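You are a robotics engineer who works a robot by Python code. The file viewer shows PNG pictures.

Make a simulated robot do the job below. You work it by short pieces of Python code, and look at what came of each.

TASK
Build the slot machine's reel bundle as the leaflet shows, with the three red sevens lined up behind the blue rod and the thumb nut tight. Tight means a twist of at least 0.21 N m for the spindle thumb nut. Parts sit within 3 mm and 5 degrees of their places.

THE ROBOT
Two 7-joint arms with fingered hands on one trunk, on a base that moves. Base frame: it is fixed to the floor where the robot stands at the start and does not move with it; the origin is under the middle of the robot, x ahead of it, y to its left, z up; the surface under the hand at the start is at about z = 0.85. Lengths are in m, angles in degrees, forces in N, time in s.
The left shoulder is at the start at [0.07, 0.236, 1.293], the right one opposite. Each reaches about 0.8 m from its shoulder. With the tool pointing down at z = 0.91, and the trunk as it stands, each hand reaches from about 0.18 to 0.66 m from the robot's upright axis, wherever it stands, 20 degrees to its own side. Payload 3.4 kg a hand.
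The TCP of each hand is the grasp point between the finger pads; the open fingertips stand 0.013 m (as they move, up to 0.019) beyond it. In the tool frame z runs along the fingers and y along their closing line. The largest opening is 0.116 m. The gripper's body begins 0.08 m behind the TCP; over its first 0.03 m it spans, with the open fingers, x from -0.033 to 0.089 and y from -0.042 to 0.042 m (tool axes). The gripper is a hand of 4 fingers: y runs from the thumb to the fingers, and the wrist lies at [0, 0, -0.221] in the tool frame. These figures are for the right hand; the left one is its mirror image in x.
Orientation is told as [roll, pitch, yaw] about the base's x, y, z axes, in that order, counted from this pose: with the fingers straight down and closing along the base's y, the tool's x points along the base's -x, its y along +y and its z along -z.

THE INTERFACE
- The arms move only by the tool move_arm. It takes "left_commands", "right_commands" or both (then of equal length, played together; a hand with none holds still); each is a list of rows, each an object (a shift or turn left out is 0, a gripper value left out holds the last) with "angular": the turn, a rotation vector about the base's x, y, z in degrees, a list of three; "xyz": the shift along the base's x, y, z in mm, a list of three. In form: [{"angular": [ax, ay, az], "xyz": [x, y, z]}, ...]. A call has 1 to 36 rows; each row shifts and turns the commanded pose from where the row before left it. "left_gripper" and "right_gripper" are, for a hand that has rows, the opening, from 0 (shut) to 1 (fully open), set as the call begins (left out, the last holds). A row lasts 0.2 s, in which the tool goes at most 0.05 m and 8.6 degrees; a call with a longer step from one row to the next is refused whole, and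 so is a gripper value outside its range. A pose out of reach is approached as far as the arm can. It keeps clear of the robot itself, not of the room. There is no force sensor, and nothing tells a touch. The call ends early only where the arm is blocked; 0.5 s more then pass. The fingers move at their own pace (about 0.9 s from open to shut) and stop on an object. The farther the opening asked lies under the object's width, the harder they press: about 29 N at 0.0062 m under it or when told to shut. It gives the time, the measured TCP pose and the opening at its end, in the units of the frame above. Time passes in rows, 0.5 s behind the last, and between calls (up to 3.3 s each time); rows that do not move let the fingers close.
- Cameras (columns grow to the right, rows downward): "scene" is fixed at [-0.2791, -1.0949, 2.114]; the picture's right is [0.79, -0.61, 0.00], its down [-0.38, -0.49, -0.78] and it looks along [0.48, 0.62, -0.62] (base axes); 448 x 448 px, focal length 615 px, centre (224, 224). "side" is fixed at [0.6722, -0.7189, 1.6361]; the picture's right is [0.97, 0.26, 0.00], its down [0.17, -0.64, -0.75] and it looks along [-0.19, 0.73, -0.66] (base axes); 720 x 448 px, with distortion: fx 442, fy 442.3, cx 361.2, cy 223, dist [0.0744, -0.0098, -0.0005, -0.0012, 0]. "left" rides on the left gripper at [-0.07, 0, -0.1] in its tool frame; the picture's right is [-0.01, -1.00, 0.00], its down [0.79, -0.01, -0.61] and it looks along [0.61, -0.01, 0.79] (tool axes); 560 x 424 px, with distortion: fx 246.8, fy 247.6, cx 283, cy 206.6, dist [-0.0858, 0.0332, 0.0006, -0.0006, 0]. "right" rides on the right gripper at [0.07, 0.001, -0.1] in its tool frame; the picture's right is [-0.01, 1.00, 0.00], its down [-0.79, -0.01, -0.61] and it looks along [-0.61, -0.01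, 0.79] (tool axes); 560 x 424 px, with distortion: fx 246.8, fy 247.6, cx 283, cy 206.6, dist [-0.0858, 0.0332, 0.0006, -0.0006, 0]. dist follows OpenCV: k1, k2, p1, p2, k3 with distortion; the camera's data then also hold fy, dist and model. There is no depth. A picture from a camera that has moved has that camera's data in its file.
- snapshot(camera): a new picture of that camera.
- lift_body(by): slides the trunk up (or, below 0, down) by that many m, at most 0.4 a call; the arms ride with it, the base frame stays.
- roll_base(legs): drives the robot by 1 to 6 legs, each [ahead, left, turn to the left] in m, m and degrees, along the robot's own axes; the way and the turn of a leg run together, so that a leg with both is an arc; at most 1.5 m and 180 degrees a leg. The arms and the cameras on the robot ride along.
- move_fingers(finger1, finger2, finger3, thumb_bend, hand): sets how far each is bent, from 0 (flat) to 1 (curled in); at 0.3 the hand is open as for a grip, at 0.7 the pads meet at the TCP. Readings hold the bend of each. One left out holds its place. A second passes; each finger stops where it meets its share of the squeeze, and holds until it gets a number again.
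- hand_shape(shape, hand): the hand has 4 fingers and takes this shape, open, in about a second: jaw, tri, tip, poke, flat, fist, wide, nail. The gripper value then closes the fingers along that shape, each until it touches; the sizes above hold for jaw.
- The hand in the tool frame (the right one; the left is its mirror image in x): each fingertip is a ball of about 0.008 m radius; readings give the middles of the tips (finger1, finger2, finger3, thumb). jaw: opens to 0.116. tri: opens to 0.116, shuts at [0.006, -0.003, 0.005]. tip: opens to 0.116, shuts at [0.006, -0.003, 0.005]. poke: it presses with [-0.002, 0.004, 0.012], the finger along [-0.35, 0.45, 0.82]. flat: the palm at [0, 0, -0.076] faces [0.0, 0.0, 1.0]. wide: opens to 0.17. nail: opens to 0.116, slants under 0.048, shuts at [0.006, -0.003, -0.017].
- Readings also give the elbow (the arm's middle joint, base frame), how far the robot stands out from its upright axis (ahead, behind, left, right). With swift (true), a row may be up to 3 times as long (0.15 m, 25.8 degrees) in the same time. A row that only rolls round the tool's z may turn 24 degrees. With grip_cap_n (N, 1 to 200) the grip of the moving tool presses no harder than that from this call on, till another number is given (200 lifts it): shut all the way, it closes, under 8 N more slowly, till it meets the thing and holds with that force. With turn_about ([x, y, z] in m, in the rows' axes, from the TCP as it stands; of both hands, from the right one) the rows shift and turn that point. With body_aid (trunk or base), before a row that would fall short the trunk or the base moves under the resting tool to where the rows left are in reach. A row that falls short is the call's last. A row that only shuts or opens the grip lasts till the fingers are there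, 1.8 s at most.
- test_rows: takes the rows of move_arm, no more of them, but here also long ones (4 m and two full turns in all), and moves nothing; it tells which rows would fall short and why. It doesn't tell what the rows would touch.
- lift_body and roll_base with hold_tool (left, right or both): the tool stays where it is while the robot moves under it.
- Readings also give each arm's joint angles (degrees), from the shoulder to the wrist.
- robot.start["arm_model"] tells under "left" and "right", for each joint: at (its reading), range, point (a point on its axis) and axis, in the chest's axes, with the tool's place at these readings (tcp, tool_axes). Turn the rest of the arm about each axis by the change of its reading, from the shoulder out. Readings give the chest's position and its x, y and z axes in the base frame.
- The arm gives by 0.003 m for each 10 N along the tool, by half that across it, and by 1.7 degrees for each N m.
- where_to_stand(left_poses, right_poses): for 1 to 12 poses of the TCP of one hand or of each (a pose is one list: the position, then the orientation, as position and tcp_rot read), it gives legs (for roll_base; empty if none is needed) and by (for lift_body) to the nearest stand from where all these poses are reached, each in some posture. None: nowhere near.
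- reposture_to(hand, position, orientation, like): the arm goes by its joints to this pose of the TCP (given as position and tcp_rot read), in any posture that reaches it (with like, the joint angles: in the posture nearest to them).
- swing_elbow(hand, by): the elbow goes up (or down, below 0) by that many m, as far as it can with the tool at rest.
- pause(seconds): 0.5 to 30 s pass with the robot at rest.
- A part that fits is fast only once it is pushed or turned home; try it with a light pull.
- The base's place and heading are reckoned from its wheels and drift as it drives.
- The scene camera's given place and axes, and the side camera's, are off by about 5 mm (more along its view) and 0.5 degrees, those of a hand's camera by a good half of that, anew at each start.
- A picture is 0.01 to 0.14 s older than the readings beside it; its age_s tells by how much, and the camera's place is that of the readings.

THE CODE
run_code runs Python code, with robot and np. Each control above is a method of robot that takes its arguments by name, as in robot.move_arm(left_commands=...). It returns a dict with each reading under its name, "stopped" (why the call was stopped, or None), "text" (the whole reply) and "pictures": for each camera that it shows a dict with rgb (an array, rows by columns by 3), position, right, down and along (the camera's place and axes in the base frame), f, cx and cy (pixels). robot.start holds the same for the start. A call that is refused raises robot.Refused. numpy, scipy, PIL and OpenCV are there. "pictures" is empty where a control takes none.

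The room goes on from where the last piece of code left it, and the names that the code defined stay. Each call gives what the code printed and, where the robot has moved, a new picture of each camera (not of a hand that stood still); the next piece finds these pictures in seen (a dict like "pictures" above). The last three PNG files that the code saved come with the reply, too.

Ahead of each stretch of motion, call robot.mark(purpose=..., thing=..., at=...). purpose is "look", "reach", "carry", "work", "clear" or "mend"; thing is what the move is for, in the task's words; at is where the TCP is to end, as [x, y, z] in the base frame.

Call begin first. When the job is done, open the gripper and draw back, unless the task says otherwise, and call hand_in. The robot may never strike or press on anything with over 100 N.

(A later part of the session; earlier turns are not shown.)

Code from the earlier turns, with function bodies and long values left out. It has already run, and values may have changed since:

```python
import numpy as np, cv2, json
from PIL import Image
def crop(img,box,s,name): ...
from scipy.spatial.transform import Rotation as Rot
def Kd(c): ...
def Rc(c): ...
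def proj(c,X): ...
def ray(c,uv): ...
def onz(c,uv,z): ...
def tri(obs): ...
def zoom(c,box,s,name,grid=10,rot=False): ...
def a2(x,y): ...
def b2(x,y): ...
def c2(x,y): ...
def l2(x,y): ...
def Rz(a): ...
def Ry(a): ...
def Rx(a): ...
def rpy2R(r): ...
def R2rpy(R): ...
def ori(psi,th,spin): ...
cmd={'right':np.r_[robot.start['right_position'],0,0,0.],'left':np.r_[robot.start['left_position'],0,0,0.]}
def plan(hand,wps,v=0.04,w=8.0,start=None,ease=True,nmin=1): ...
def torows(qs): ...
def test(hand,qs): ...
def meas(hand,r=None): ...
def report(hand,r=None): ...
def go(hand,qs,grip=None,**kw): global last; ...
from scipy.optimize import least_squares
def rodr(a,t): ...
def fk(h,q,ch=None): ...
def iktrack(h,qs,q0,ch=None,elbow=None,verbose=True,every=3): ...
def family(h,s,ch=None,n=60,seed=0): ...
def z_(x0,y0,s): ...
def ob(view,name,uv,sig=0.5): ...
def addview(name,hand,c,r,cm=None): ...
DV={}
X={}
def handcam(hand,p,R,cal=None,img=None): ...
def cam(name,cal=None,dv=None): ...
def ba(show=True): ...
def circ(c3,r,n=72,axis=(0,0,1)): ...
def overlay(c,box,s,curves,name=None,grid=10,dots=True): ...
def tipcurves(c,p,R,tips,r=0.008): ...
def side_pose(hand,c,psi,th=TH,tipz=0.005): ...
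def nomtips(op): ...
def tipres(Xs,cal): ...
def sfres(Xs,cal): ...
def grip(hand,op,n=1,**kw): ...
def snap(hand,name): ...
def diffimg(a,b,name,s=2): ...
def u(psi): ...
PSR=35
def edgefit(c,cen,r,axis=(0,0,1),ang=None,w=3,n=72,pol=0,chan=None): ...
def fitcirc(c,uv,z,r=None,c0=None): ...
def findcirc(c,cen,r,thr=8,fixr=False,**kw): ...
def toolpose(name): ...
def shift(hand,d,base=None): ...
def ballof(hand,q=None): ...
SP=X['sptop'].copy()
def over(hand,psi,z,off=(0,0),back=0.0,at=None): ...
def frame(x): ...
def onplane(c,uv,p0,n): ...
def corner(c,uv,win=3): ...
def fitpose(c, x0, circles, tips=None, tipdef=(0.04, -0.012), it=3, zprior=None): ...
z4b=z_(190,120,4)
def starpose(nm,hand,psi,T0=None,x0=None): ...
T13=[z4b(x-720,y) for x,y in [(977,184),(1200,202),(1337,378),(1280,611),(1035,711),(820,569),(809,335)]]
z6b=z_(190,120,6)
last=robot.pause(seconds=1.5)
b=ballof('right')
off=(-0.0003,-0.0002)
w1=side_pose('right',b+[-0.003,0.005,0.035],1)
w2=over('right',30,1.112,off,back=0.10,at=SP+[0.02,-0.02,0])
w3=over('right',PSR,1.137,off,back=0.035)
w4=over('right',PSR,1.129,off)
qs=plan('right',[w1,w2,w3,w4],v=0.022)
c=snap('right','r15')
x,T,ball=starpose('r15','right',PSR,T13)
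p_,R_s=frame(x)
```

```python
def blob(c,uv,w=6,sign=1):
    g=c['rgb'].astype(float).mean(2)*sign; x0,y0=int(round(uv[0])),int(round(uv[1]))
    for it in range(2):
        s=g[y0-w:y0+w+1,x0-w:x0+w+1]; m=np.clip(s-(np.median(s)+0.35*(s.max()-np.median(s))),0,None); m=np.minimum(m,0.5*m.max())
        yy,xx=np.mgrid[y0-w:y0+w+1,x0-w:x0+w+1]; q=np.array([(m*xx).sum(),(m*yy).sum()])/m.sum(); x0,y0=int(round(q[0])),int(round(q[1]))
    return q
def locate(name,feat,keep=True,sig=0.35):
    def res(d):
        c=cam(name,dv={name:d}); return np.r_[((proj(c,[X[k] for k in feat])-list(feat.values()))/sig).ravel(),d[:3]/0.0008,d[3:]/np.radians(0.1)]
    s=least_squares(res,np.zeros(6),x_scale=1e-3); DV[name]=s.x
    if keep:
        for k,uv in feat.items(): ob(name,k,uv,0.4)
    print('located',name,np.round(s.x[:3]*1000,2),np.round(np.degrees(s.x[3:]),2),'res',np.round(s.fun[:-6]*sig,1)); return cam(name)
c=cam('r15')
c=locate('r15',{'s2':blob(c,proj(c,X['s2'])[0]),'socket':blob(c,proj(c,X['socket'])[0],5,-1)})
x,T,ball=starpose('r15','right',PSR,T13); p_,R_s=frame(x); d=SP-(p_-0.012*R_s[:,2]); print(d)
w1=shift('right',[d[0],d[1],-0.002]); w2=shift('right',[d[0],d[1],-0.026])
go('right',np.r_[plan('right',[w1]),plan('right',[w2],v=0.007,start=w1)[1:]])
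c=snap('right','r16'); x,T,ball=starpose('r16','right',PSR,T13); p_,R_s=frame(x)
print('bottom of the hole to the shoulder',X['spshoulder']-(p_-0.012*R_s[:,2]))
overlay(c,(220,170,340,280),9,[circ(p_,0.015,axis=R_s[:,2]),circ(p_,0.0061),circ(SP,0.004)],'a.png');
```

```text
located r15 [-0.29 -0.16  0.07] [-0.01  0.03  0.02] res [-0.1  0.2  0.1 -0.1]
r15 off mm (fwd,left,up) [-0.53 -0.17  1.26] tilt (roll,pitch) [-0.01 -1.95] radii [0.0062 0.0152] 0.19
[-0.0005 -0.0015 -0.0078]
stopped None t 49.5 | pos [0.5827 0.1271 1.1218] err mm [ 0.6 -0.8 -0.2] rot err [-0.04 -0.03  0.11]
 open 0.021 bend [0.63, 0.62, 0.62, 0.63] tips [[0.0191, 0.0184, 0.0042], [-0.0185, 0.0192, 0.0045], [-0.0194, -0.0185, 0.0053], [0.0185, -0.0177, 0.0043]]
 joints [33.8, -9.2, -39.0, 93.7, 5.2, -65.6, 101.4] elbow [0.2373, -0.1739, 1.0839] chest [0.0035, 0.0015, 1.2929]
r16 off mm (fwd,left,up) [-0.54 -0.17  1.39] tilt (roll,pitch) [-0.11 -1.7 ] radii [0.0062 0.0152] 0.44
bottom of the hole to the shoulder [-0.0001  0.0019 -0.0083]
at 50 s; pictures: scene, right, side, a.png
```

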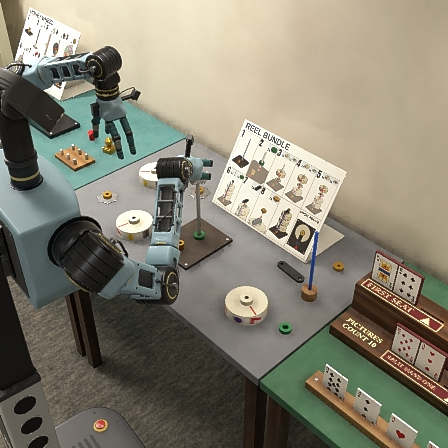

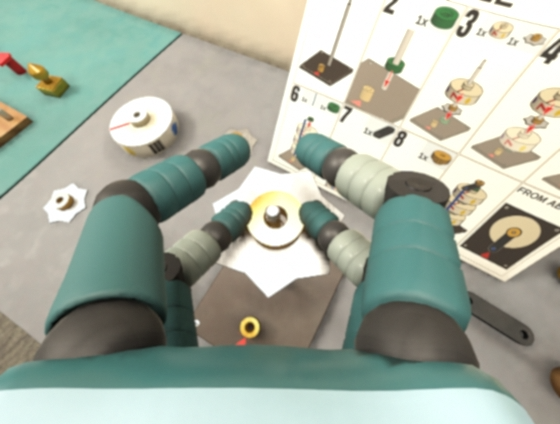

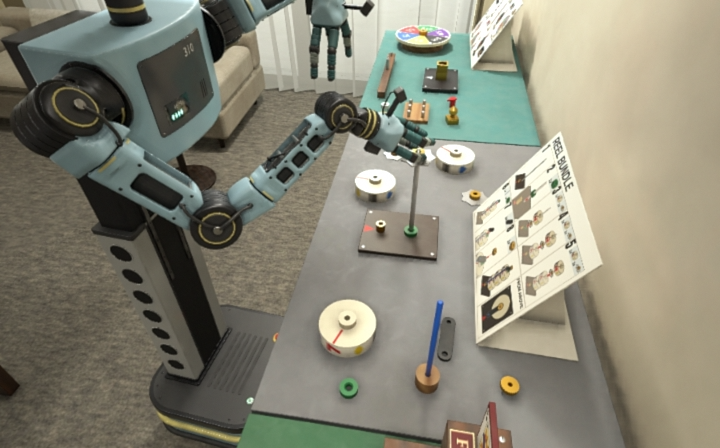

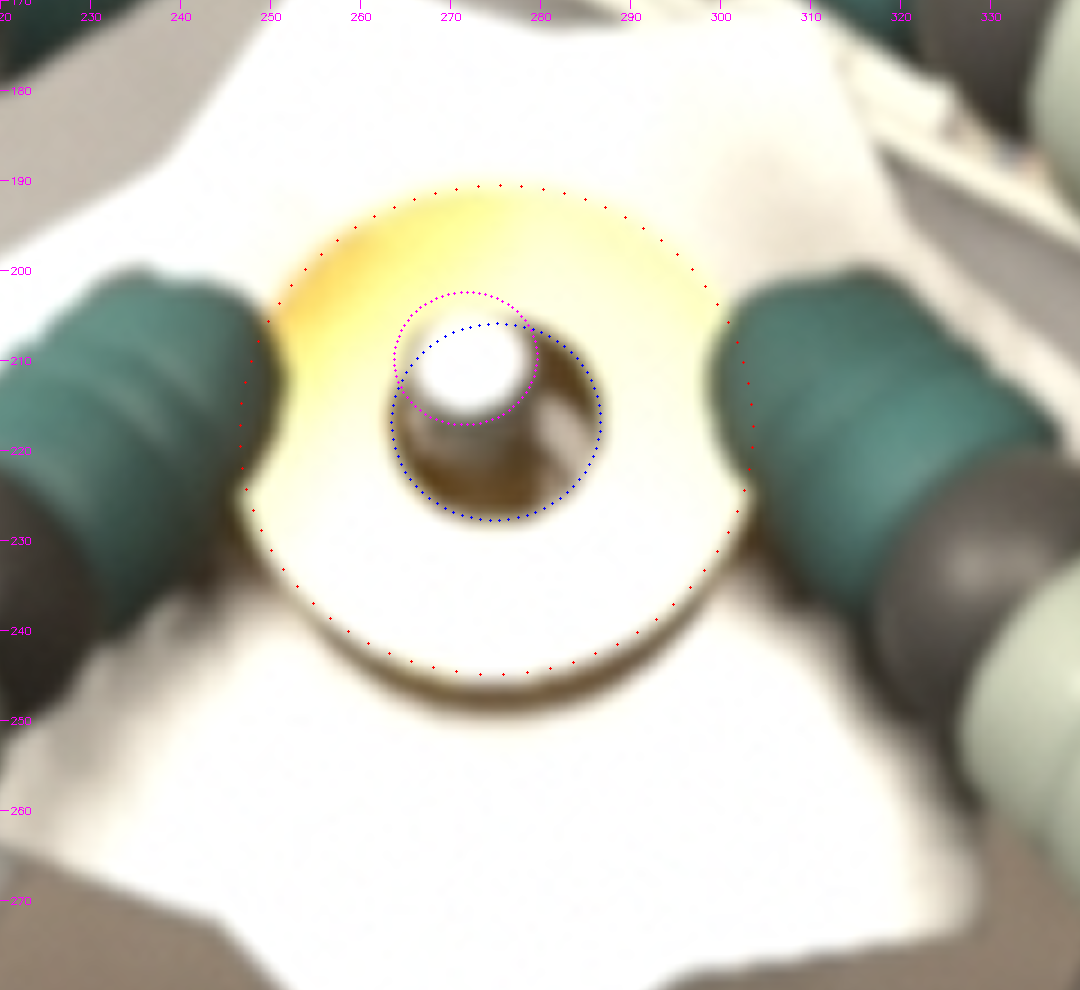

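```python
w1=shift('right',[-0.0001,0.0014,-0.003]); w2=shift('right',[-0.0001,0.0014,-0.030])
go('right',np.r_[plan('right',[w1]),plan('right',[w2],v=0.005,start=w1)[1:]])
c=snap('right','r17'); x,T,ball=starpose('r17','right',PSR,T13); p_,R_s=frame(x)
print('hole to the spindle',X['spshoulder']-p_)
overlay(c,(200,140,360,310),7,[circ(p_,0.015,axis=R_s[:,2]),circ(X['spshoulder'],0.006),circ(SP,0.004)],'a.png');
```

```text
stopped None t 51.5 | pos [0.5833 0.1294 1.0924] err mm [1.3 0.1 0.4] rot err [-0.04 -0.03  0.11]
 open 0.0209 bend [0.63, 0.62, 0.62, 0.63] tips [[0.0191, 0.0184, 0.0042], [-0.0185, 0.0192, 0.0045], [-0.0194, -0.0185, 0.0053], [0.0185, -0.0177, 0.0043]]
 joints [30.9, -8.4, -39.8, 91.8, 4.0, -60.9, 101.3] elbow [0.2249, -0.1765, 1.075] chest [0.0034, 0.0015, 1.2929]
r17 off mm (fwd,left,up) [-0.42 -0.17  1.46] tilt (roll,pitch) [-0.09 -1.13] radii [0.0064 0.0153] 0.66
hole to the spindle [0.0004 0.0009 0.0094]
at 51 s; pictures: scene, right, side, a.png
```

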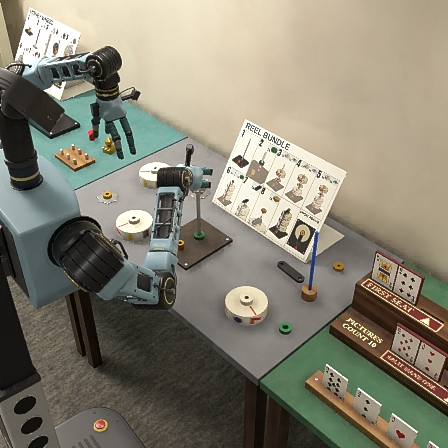

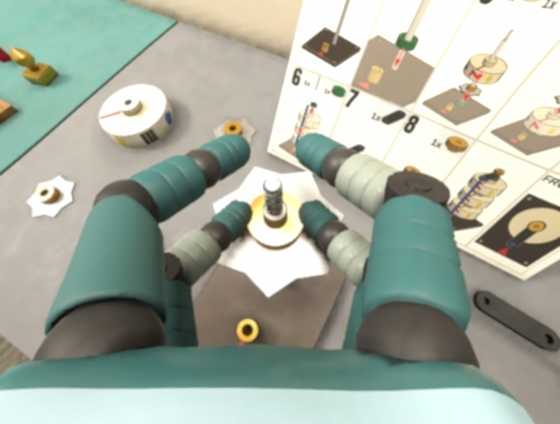

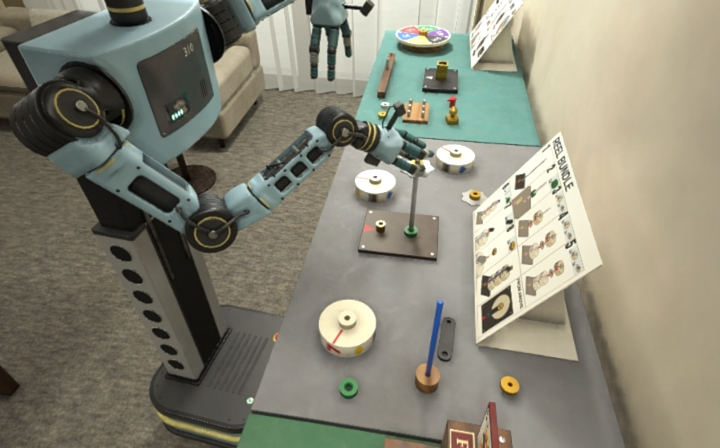

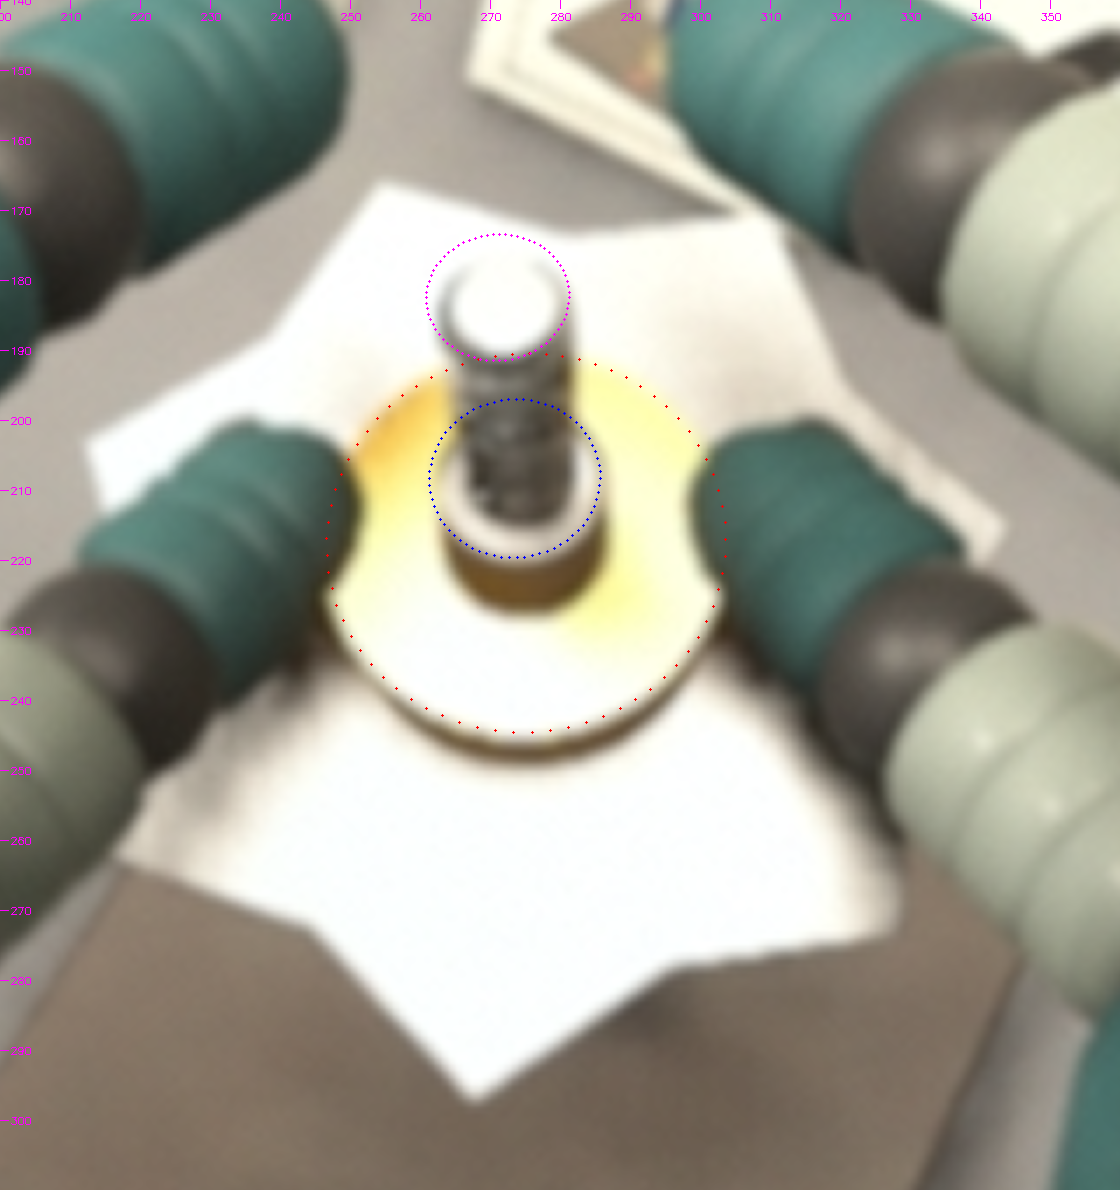

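```python
def lower(hand,zball,v=0.018,slow=0.010,dxy=(0,0)):
    b=ballof(hand); w1=shift(hand,[dxy[0],dxy[1],zball+slow-b[2]]); w2=shift(hand,[dxy[0],dxy[1],zball-b[2]])
    return go(hand,np.r_[plan(hand,[w1],v=v),plan(hand,[w2],v=0.004,start=w1,ease=False)[1:]])
print(ballof('right'))
lower('right',0.8835,dxy=(0.0002,0.0002))
c=snap('right','r18')
ra_=X['reelA']
cu=[circ(ra_,0.0175),circ(ra_,0.0061),circ(ra_-[0,0,0.012],0.0175),circ(ra_-[0,0,0.012],0.056),circ(np.r_[ra_[:2],0.85],0.056)]
overlay(cam('r2'),(400,110,560,330),5,cu,'a.png')
Image.fromarray(np.hstack([overlay(cam('r0'),(260,10,350,110),7,cu),overlay(cam('S3'),(310,290,385,360),10,cu)])).save('b.png')
```

```text
[0.5777 0.1264 1.073 ]
stopped None t 54.5 | pos [0.5819 0.1303 0.9054] err mm [-0.3  0.8  2.9] rot err [ 0.07 -0.19  0.01]
 open 0.0209 bend [0.63, 0.62, 0.62, 0.63] tips [[0.0191, 0.0184, 0.0042], [-0.0185, 0.0192, 0.0045], [-0.0194, -0.0185, 0.0053], [0.0185, -0.0177, 0.0043]]
 joints [22.6, -8.0, -42.1, 66.2, -2.7, -28.6, 103.8] elbow [0.1905, -0.18, 1.0573] chest [0.004, 0.0016, 1.2923]
at 55 s; pictures: scene, right, side, a.png, b.png
```

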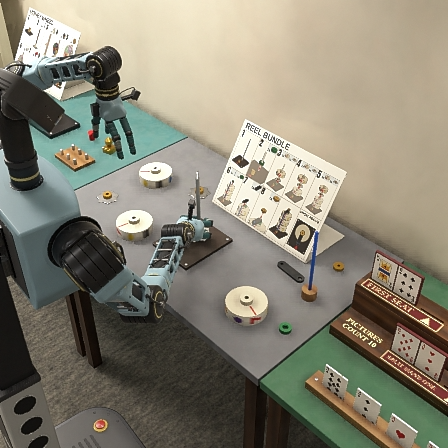

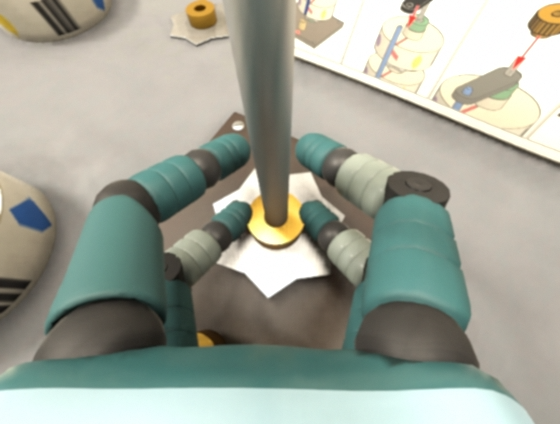

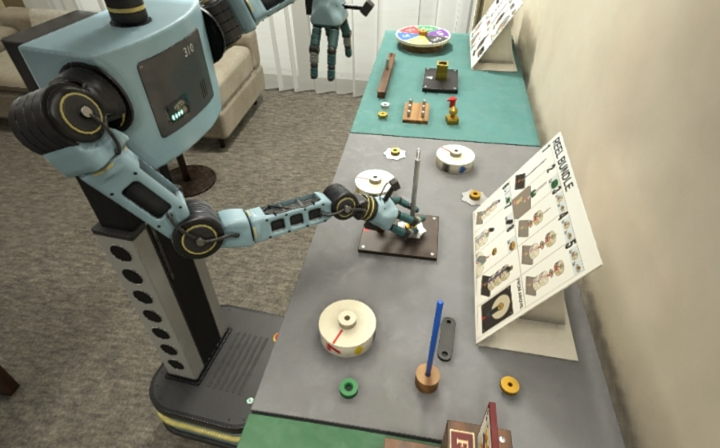

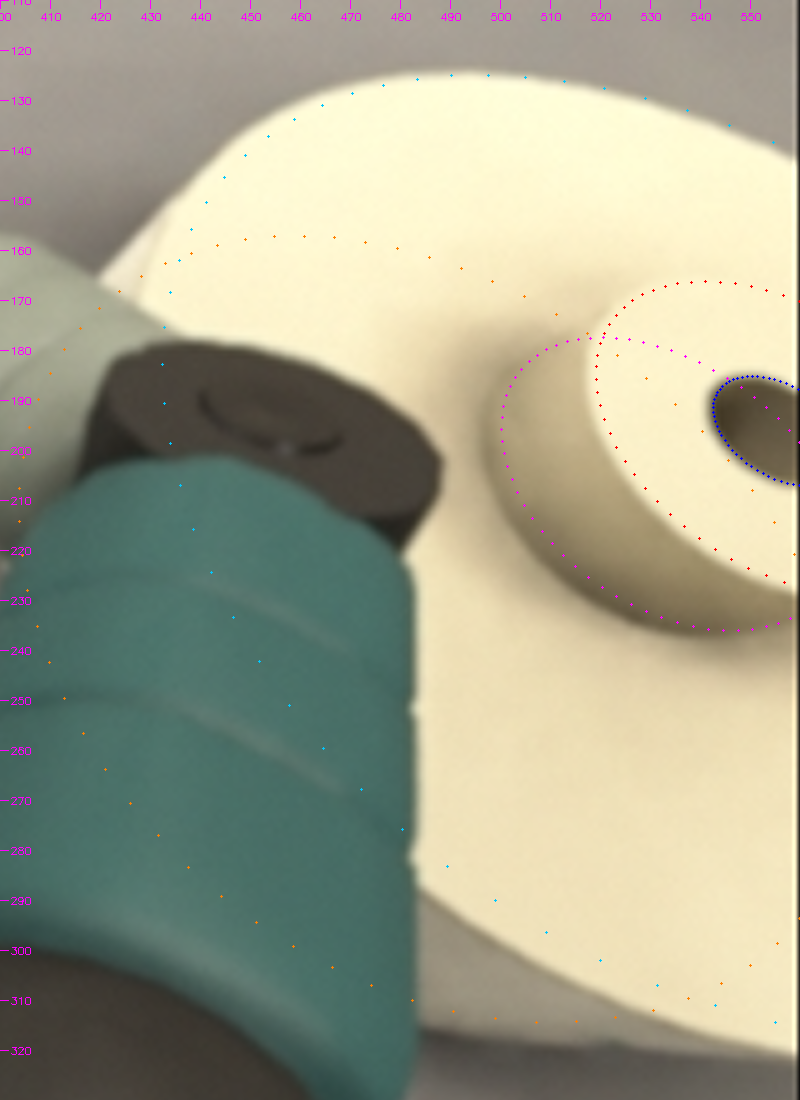

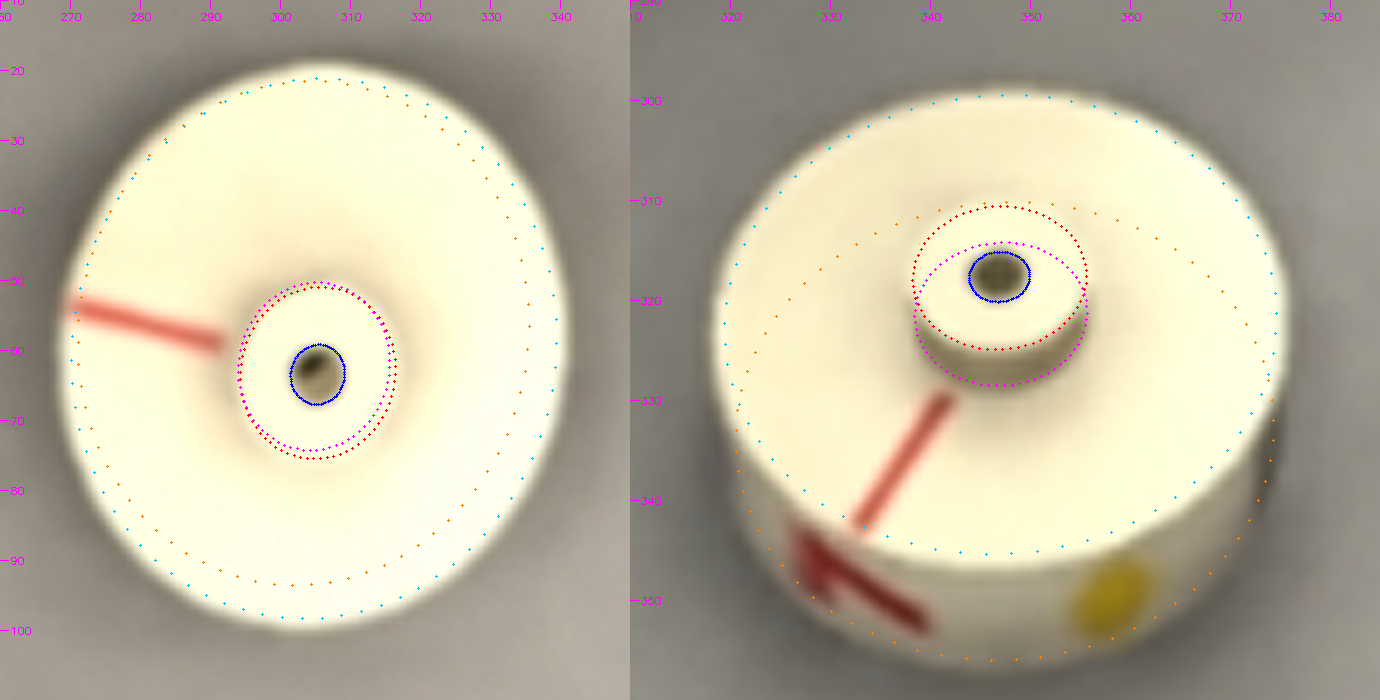

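```python
c=cam('r18'); print(toolpose('r18')[0],cmd['right'])
c=locate('r18',{'s3':blob(c,proj(c,X['s3'])[0],8),'starC':blob(c,proj(c,X['starC'])[0],6,-1)},keep=False)
x,T,ball=starpose('r18','right',PSR,T13); print(x[:3])
def redline(c,cen,z,r0=0.022,r1=0.055,thr=25):
    img=c['rgb'].astype(float); m=img[:,:,0]-(img[:,:,1]+img[:,:,2])/2
    pp=proj(c,circ(np.r_[cen[:2],z],0.06)); x0,y0=np.maximum(pp.min(0).astype(int),0); x1,y1=np.minimum(pp.max(0).astype(int)+1,[img.shape[1],img.shape[0]])
    yy,xx=np.mgrid[y0:y1,x0:x1]; uv=np.c_[xx.ravel(),yy.ravel()]; w=m[y0:y1,x0:x1].ravel()
    d=onz(c,uv,z)[:,:2]-cen[:2]; r=np.linalg.norm(d,axis=1); k=(r>r0)&(r<r1); w=w-np.median(w[k]); k&=w>thr
    if k.sum()<3: return None
    a=np.angle((w[k]*(d[k,0]+1j*d[k,1])).sum()); k&=np.abs(np.angle((d[:,0]+1j*d[:,1])*np.exp(-1j*a)))<0.25
    return round(np.degrees(np.angle((w[k]*(d[k,0]+1j*d[k,1])).sum())),2),int(k.sum())
for nm in ['r0','S3','C3']: print(nm,[redline(cam(nm),X[k],0.886,thr=20) if (nm!='r0' or k=='reelA') else None for k in ['reelA','reelB','reelC']])
print(redline(cam('l0'),X['reelB'],0.886),redline(cam('r6'),X['reelC'],0.886))
dd=X['socket']-SP; AIM=np.degrees(np.arctan2(dd[1],dd[0])); print('aim',AIM,np.linalg.norm(dd[:2]))
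dd=(X['s1']+X['s2']-X['s3']-X['s4']); print(np.degrees(np.arctan2(dd[1],dd[0])))
```

```text
[0.5816 0.1299 0.9041] [  0.5822   0.1295   0.9025  35.      60.     180.    ]
located r18 [ 0.98  0.22 -0.05] [-0.05  0.03  0.02] res [ 0.1 -0.3 -0.1  0.3]
r18 off mm (fwd,left,up) [-0.32 -0.4   1.96] tilt (roll,pitch) [0.08 0.88] radii [0.0062 0.0152] 0.27
[0.5784 0.1267 0.887 ]
r0 [(np.float64(-103.47), 131), None, None]
S3 [(np.float64(-103.3), 54), (np.float64(-62.85), 5), (np.float64(148.81), 12)]
C3 [(np.float64(-104.4), 22), (np.float64(175.69), 15), (np.float64(143.52), 10)]
(np.float64(179.21), 17) (np.float64(146.31), 76)
aim -174.0075766081029 0.0784823184294758
-174.2768526578246
at 55 s; pictures: none, as the robot has not moved
```

```python
AIM=-174.1; ra_=X['reelA']
for pp in [20,28,35]:
    pg=pp+70.7; print('psi place',pp,'grasp',pg)
    b=ballof('right')
    W=[side_pose('right',b-0.008*u(PSR)+[0,0,0.018],PSR),side_pose('right',b-0.055*u(PSR)+[0,0,0.05],PSR),side_pose('right',[0.505,-0.05,0.945],60),side_pose('right',ra_+[0,0.005,0.035],pg-3),side_pose('right',ra_+[0,0,0.012],pg)]
    qs=plan('right',W,v=0.03)
    qs2=plan('right',[side_pose('right',ra_+[0,0,0.05],pg),over('right',pp+8,1.17,back=0.12),over('right',pp,1.17),over('right',pp,0.93)],start=W[-1],v=0.03)
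    o=iktrack('right',np.r_[qs,qs2[1:]],last['right_joint angles'],every=6)
    test('right',np.r_[qs,qs2[1:]])
```

```text
psi place 20 grasp 90.7
0 [  0.582   0.13    0.902  35.     60.    180.   ] [ 23.  -9. -42.  64.  -2. -28. 104.] elb [ 0.2  -0.18  1.06] err 0.0
6 [  0.515   0.024   0.962  45.916  60.    180.   ] [ 16.  23. -44. 104.  28. -39.  90.] elb [ 0.16 -0.32  1.05] err 0.0
12 [  0.505  -0.144   0.96   77.235  60.    180.   ] [ 29.  49. -44.  86. 115. -54.  11.] elb [ 0.18 -0.43  1.13] err 0.0
18 [  0.502  -0.186   1.002  88.714  60.    180.   ] [ 37.  50. -43.  77. 120. -73.   4.] elb [ 0.2  -0.43  1.15] err 0.0
24 [  0.488  -0.065   1.128  58.571  60.    180.   ] [ 45.  60. -52. 124.  76. -40.  85.] elb [ 0.19 -0.46  1.2 ] err 0.0
30 [  0.492   0.09    1.189  25.319  60.    180.   ] [ 60.  12. -65. 118.  16. -87. 146.] elb [ 0.31 -0.27  1.17] err 0.0
36 [  0.583   0.128   1.111  20.     60.    180.   ] [ 59.   3. -70.  89.   7. -70. 149.] elb [ 0.31 -0.22  1.16] err 0.0
42 [  0.583   0.128   0.949  20.     60.    180.   ] [ 47.   0. -79.  70. -10. -51. 162.] elb [ 0.27 -0.21  1.11] err 0.0
42 rows: every row is in reach
right fingertips at the last pose, as now bent (base frame): [[0.601, 0.115, 0.963], [0.585, 0.108, 0.93], [0.572, 0.144, 0.93], [0.589, 0.149, 0.963]]
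psi place 28 grasp 98.7
0 [  0.582   0.13    0.902  35.     60.    180.   ] [ 23.  -9. -42.  64.  -2. -28. 104.] elb [ 0.2  -0.18  1.06] err 0.0
6 [  0.515   0.023   0.962  45.768  60.    180.   ] [ 16.  23. -44. 104.  27. -39.  91.] elb [ 0.16 -0.32  1.05] err 0.0
12 [  0.504  -0.147   0.96   83.191  60.    180.   ] [ 33.  47. -46.  80. 117. -61.   6.] elb [ 0.2  -0.42  1.14] err 0.0
18 [  0.502  -0.187   1.001  96.736  60.    180.   ] [ 43.  45. -46.  68. 119. -83.  -2.] elb [ 0.23 -0.42  1.16] err 0.0
24 [  0.492  -0.073   1.13   65.461  60.    180.   ] [ 46.  59. -50. 118.  92. -43.  67.] elb [ 0.2  -0.46  1.2 ] err 0.0
30 [  0.502   0.081   1.189  33.11   60.    180.   ] [ 62.  19. -64. 119.  25. -77. 141.] elb [ 0.31 -0.3   1.18] err 0.0
36 [  0.583   0.129   1.109  28.     60.    180.   ] [ 60.   7. -71.  91.  14. -63. 143.] elb [ 0.31 -0.24  1.16] err 0.0
42 [  0.583   0.129   0.949  28.     60.    180.   ] [ 47.   4. -78.  73.  -5. -43. 154.] elb [ 0.27 -0.23  1.11] err 0.0
42 rows: every row is in reach
right fingertips at the last pose, as now bent (base frame): [[0.603, 0.119, 0.963], [0.587, 0.109, 0.93], [0.569, 0.143, 0.93], [0.586, 0.15, 0.963]]
psi place 35 grasp 105.7
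0 [  0.582   0.13    0.902  35.     60.    180.   ] [ 23.  -9. -42.  64.  -2. -28. 104.] elb [ 0.2  -0.18  1.06] err 0.0
6 [  0.515   0.018   0.962  46.551  60.    180.   ] [ 16.  24. -44. 104.  30. -38.  89.] elb [ 0.16 -0.33  1.05] err 0.0
12 [  0.503  -0.153   0.96   89.463  60.    180.   ] [ 37.  44. -48.  73. 118. -69.   0.] elb [ 0.21 -0.41  1.14] err 0.0
18 [  0.502  -0.186   1.003 103.453  60.    180.   ] [ 48.  41. -49.  60. 119. -90.  -7.] elb [ 0.25 -0.4   1.16] err 0.0
24 [  0.497  -0.071   1.137  69.529  60.    180.   ] [ 49.  57. -50. 114.  98. -47.  60.] elb [ 0.21 -0.45  1.2 ] err 0.0
30 [  0.522   0.086   1.189  38.836  60.    180.   ] [ 65.  22. -65. 114.  32. -68. 135.] elb [ 0.31 -0.31  1.19] err 0.0
36 [  0.582   0.129   1.084  35.     60.    180.   ] [ 59.  11. -72.  90.  18. -53. 138.] elb [ 0.31 -0.26  1.16] err 0.0
41 [  0.582   0.129   0.949  35.     60.    180.   ] [ 47.   7. -77.  74.   2. -36. 144.] elb [ 0.27 -0.24  1.11] err 0.0
41 rows: every row is in reach
right fingertips at the last pose, as now bent (base frame): [[0.603, 0.122, 0.963], [0.589, 0.11, 0.929], [0.567, 0.141, 0.929], [0.583, 0.151, 0.963]]
at 55 s; pictures: scene, side
```

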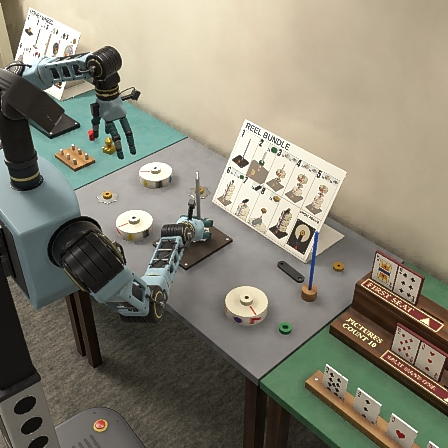

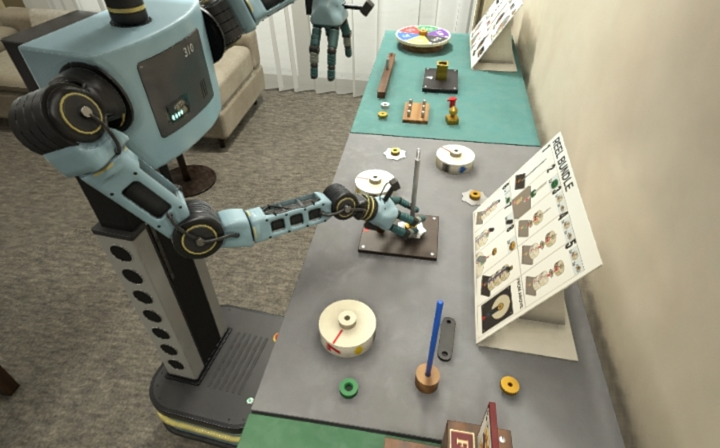

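```python
pp=28; pg=98.7; b=ballof('right')
w1=side_pose('right',b-0.008*u(PSR)+[0,0,0.015],PSR); w2=side_pose('right',b-0.055*u(PSR)+[0,0,0.045],PSR)
W=[w1,w2,side_pose('right',[0.505,-0.05,0.945],60),side_pose('right',ra_+[0,0.005,0.035],pg-3),side_pose('right',ra_+[0,0,0.013],pg)]
qs=plan('right',W,v=0.03)
robot.mark(purpose='clear',thing='star wheel',at=[float(x) for x in w2[:3]])
grip('right',0.054)
k=int(np.argmin(np.linalg.norm(qs[:,:3]-w2[:3],axis=1)))
go('right',qs[:k+1])
robot.mark(purpose='reach',thing='reel',at=[float(x) for x in side_pose('right',ra_-[0,0,0.004],pg)[:3]])
go('right',qs[k:])
c=snap('right','r19'); p,R=toolpose('r19'); ball=p+R@[-0.019,0,0.005]
x,e,E=fitpose(c,np.r_[ra_,0,0],[(0.0062,0,None,4,0.0002),(0.058,-0.012,pg+np.r_[-22:23:3,150:211:3],5,0.0003)]); print(x,e,ball)
p_,R_s=frame(x)
overlay(c,(140,90,420,350),4.5,[circ(p_,0.018),circ(p_,0.0062),circ(p_-[0,0,0.012],0.018),circ(p_-[0,0,0.012],0.058)],'a.png'); print(redline(c,p_,p_[2]-0.012))
```

```text
stopped None t 56.5 | pos [0.5812 0.1303 0.9026] err mm [-1.   0.8  0.1] rot err [-0.08 -0.06  0.13]
 open 0.0543 bend [0.52, 0.51, 0.51, 0.51] tips [[0.0192, 0.0349, 0.0044], [-0.0187, 0.0364, 0.0049], [-0.019, -0.0354, 0.0053], [0.0188, -0.0359, 0.0046]]
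 joints [22.5, -8.0, -42.2, 66.0, -2.8, -28.7, 103.8] elbow [0.1895, -0.1772, 1.0534] chest [0.0037, 0.0021, 1.2922]
stopped None t 57.7 | pos [0.5377 0.0994 0.9459] err mm [-1.1 -1.1 -0.5] rot err [-0.16  0.13  0.11]
 open 0.0543 bend [0.52, 0.51, 0.51, 0.51] tips [[0.0192, 0.0349, 0.0044], [-0.0187, 0.0364, 0.0049], [-0.019, -0.0354, 0.0053], [0.0188, -0.0359, 0.0046]]
 joints [14.0, 0.6, -43.1, 90.5, -1.8, -41.1, 103.5] elbow [0.1594, -0.2185, 1.0316] chest [0.0039, 0.0018, 1.292]
stopped None t 61.4 | pos [ 0.502  -0.1936  0.9286] err mm [-0.5 -0.3 -1.9] rot err [ 0.08  0.16 -0.14]
 open 0.0543 bend [0.51, 0.51, 0.51, 0.51] tips [[0.0192, 0.0349, 0.0044], [-0.0188, 0.0354, 0.005], [-0.0196, -0.0353, 0.0051], [0.0188, -0.0359, 0.0046]]
 joints [40.9, 36.7, -44.2, 52.4, 113.7, -86.2, -14.4] elbow [0.2371, -0.3841, 1.1315] chest [0.0033, -0.0, 1.2939]
[ 0.5031 -0.1967  0.8987 -1.0044 -0.1966  0.0062  0.058   0.    ] 0.10004204383838589 [ 0.5031 -0.1985  0.9098]
(np.float64(-102.9), 557)
at 61 s; pictures: scene, right, side, a.png
```

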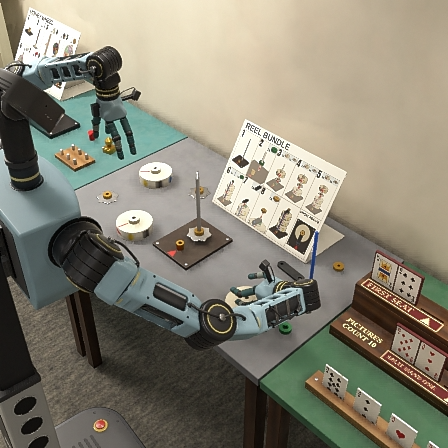

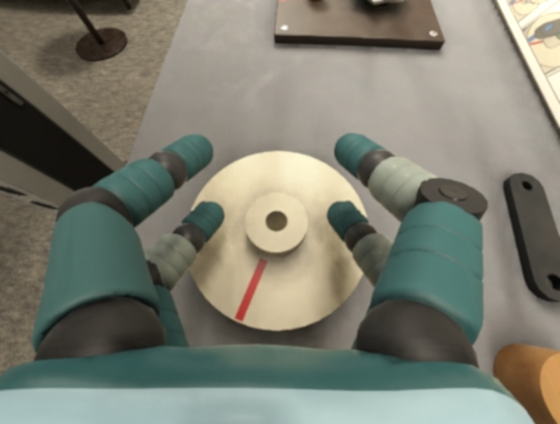

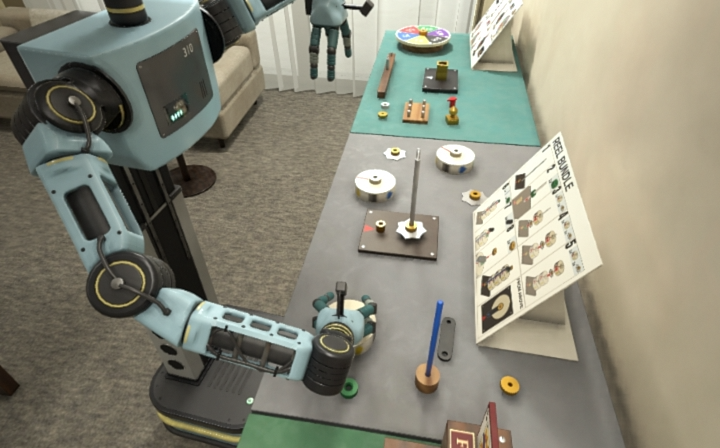

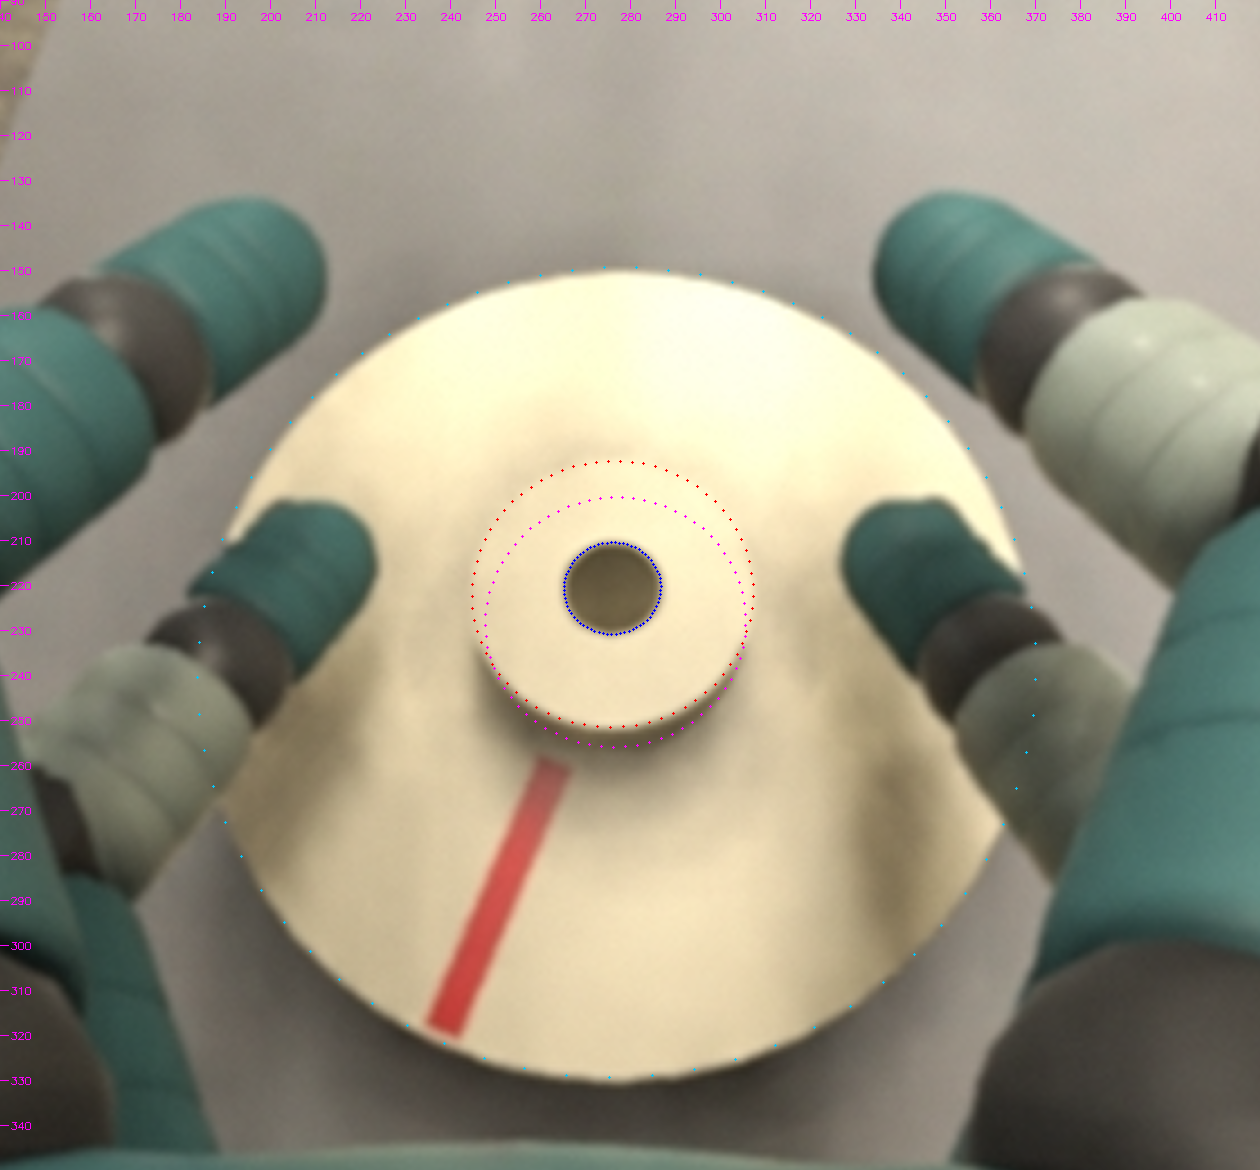

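```python
def reelpose(nm,hand,psi,x0=None,w=4):
    c=cam(nm); p,R=toolpose(nm); ball=p+R@[-0.019 if hand=='right' else 0.019,0,0.005]
    x,e,E=fitpose(c,np.r_[ball+[0,0,0.003],0,0] if x0 is None else x0,[(0.0062,0,None,w,0.0001),(0.058,-0.012,psi+np.r_[-14:15:2,150:211:3],w+2,0.0001)])
    p_,R_s=frame(x); rl=redline(c,p_-0.012*R_s[:,2],p_[2]-0.012,r0=0.025)
    print(nm,'off mm (fwd,left,up)',np.round(Rz(-psi)@(x[:3]-ball)*1000,2),'tilt (roll,pitch)',np.round(Rz(-psi)[:2,:2]@x[3:5],2),'radii',x[5:7],round(e,2),'line',rl,'at',x[:3])
    return x,ball,rl
def reelcurves(x):
    p_,R_s=frame(x); a=R_s[:,2]
    return [circ(p_,0.018,axis=a),circ(p_,0.0062,axis=a),circ(p_-0.012*a,0.018,axis=a),circ(p_-0.012*a,0.058,axis=a)]
def slowlift(hand,zs=(0,0.002,0.005,0.010,0.016)): return go(hand,np.array([shift(hand,[0,0,z]) for z in zs]))
go('right',plan('right',[shift('right',p_-[0,0,0.0036]-ball)],v=0.007))
grip('right',0.026,n=2)
c0=snap('right','r20'); x0_,_,_=reelpose('r20','right',pg)
slowlift('right')
c=snap('right','r21'); x,ball,rl=reelpose('r21','right',pg)
Image.fromarray(np.hstack([overlay(c0,(180,120,380,350),3.5,reelcurves(x0_)),overlay(c,(180,120,380,350),3.5,reelcurves(x))])).save('a.png')
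```

```text
stopped None t 62.6 | pos [ 0.5021 -0.1918  0.9145] err mm [-0.3 -0.2 -1.2] rot err [ 0.08  0.16 -0.04]
 open 0.0543 bend [0.51, 0.51, 0.51, 0.51] tips [[0.0192, 0.0349, 0.0044], [-0.0188, 0.0354, 0.005], [-0.0196, -0.0353, 0.0051], [0.0188, -0.0359, 0.0046]]
 joints [41.3, 34.6, -44.6, 48.3, 112.9, -86.3, -16.9] elbow [0.2413, -0.3727, 1.1303] chest [0.0034, -0.0, 1.2939]
stopped None t 64.1 | pos [ 0.5022 -0.192   0.9145] err mm [-0.2 -0.4 -1.2] rot err [-0.03  0.2  -0.05]
 open 0.0266 bend [0.61, 0.59, 0.59, 0.61] tips [[0.0194, 0.0218, 0.0039], [-0.0188, 0.0236, 0.0058], [-0.019, -0.0238, 0.0065], [0.0185, -0.0213, 0.0042]]
 joints [41.4, 34.6, -44.6, 48.4, 112.9, -86.3, -16.8] elbow [0.2413, -0.3727, 1.1303] chest [0.0033, -0.0001, 1.2939]
r20 off mm (fwd,left,up) [0.28 0.02 2.23] tilt (roll,pitch) [0.13 1.04] radii [0.0062 0.058 ] 0.1 line (np.float64(-101.37), 620) at [ 0.503  -0.1968  0.898 ]
stopped None t 65.5 | pos [ 0.5027 -0.1932  0.93  ] err mm [ 0.3 -1.6 -1.7] rot err [-0.03  0.2  -0.05]
 open 0.0272 bend [0.61, 0.59, 0.59, 0.61] tips [[0.0188, 0.0212, 0.0049], [-0.0194, 0.0234, 0.0049], [-0.0189, -0.0231, 0.0053], [0.0185, -0.0213, 0.0042]]
 joints [41.0, 36.4, -43.8, 52.6, 113.2, -86.2, -13.8] elbow [0.2363, -0.3833, 1.134] chest [0.0035, -0.0001, 1.2939]
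r21 off mm (fwd,left,up) [-0.25  0.1   1.96] tilt (roll,pitch) [-0.03 -0.15] radii [0.0062 0.058 ] 0.1 line (np.float64(-101.01), 624) at [ 0.5037 -0.1974  0.9133]
at 66 s; pictures: scene, right, side, a.png
```

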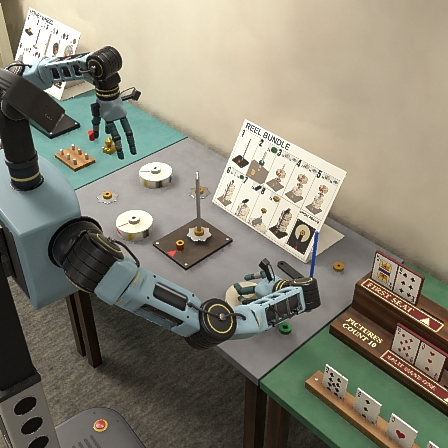

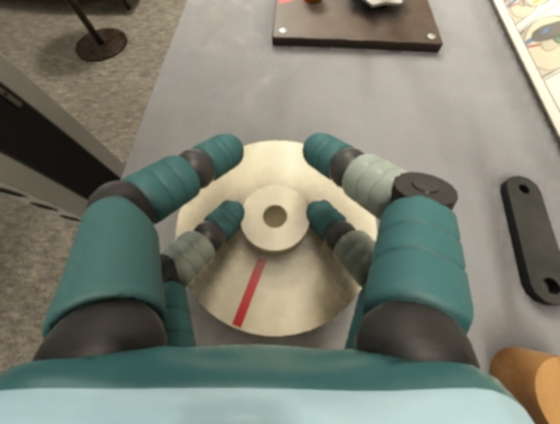

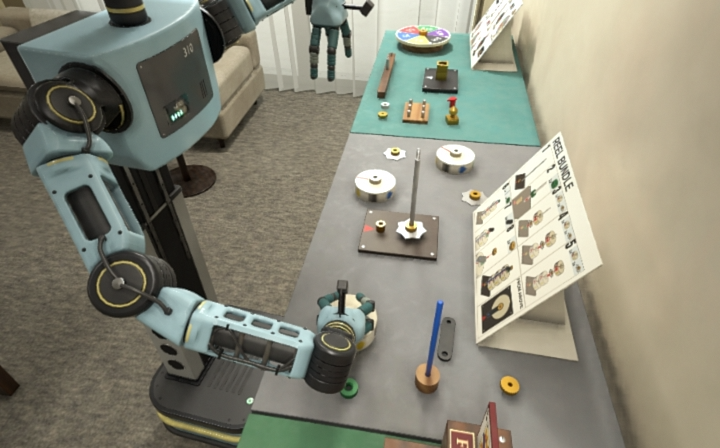

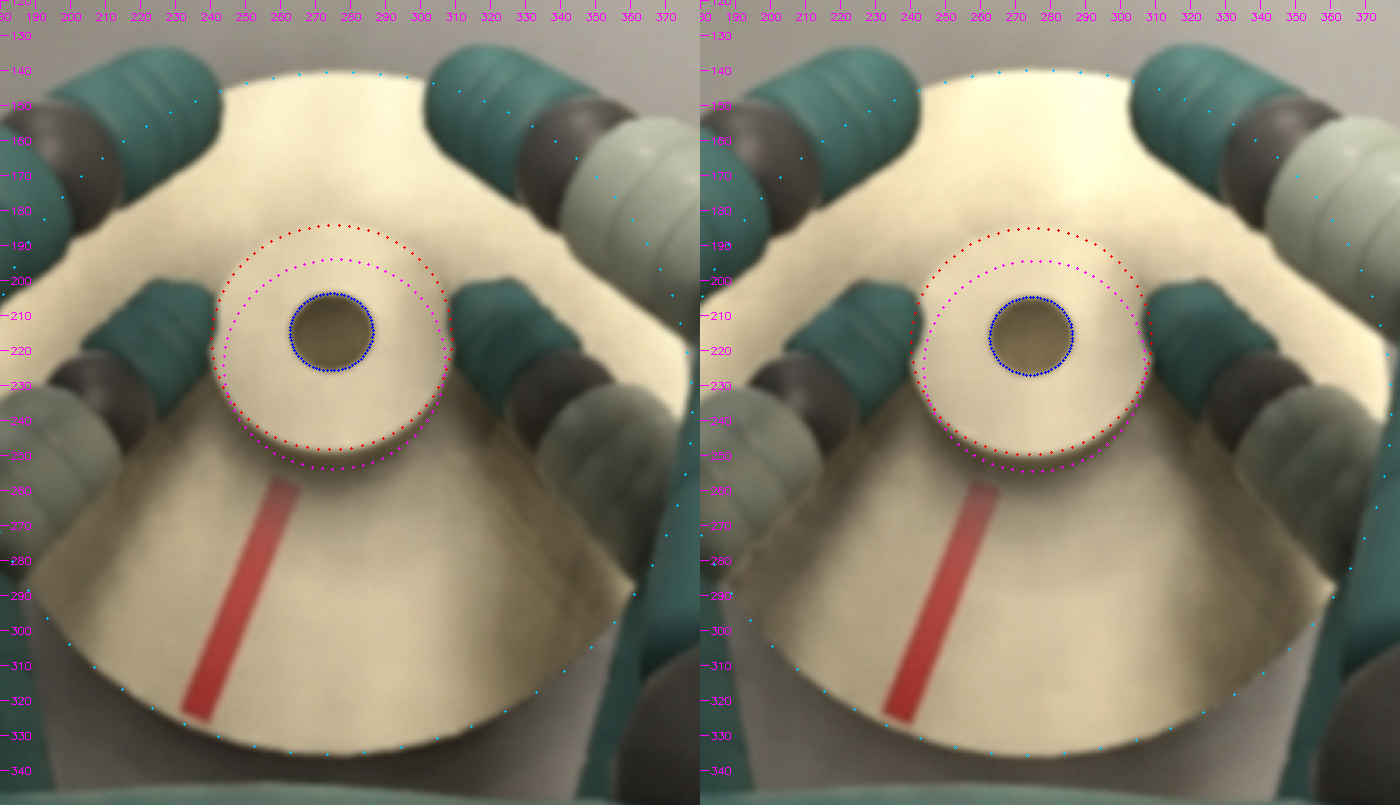

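```python
pp=pg+(AIM-rl[0]); print(pp); off=(0.0006,0.0001); b=ballof('right')
W=[side_pose('right',b+[0,0.004,0.04],pg-4),side_pose('right',[0.50,-0.06,1.10],62),over('right',pp+6,1.168,off,back=0.085),over('right',pp,1.168,off,back=0.02),over('right',pp,1.162,off)]
qs=plan('right',W,v=0.024,w=6)
for q in qs: 
    bb=ballof('right',q); print(np.round([np.linalg.norm(bb[:2]-SP[:2]),bb[2]],3),end=' ')
r=test('right',qs)
robot.mark(purpose='carry',thing='reel',at=[float(x) for x in over('right',pp,0.932)[:3]])
go('right',qs)
c=snap('right','r22'); x,ball,rl=reelpose('r22','right',pp)
overlay(c,(180,120,380,350),4,reelcurves(x)+[circ(SP,0.004)],'a.png');
```

```text
25.610000000000014
[0.331 0.913] [0.331 0.924] [0.328 0.947] [0.323 0.97 ] [0.313 0.991] [0.3  1.01] [0.286 1.027] [0.27  1.043] [0.253 1.059] [0.236 1.073] [0.219 1.087] [0.201 1.101] [0.184 1.114] [0.166 1.126] [0.148 1.138] [0.131 1.149] [0.113 1.158] [0.097 1.166] [0.08  1.168] [0.058 1.168] [0.034 1.168] [0.011 1.166] [0.001 1.162] 22 rows: every row is in reach
right fingertips at the last pose, as now bent (base frame): [[0.604, 0.115, 1.195], [0.587, 0.105, 1.162], [0.567, 0.147, 1.162], [0.585, 0.153, 1.195]]
stopped None t 71.3 | pos [0.5824 0.1275 1.181 ] err mm [-0.  -0.5  0. ] rot err [-0.13  0.27 -0.01]
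 open 0.0271 bend [0.61, 0.6, 0.6, 0.61] tips [[0.0188, 0.0212, 0.0049], [-0.0189, 0.0218, 0.005], [-0.0194, -0.0222, 0.0049], [0.0185, -0.0213, 0.0042]]
 joints [62.1, 2.9, -61.9, 93.8, 16.1, -74.1, 137.4] elbow [0.3179, -0.2278, 1.1793] chest [0.0031, 0.0025, 1.2941]
r22 off mm (fwd,left,up) [-0.27  0.07  1.32] tilt (roll,pitch) [ 0.41 -0.2 ] radii [0.0062 0.058 ] 0.14 line (np.float64(-172.64), 664) at [0.5774 0.1253 1.163 ]
at 71 s; pictures: scene, right, side, a.png
```

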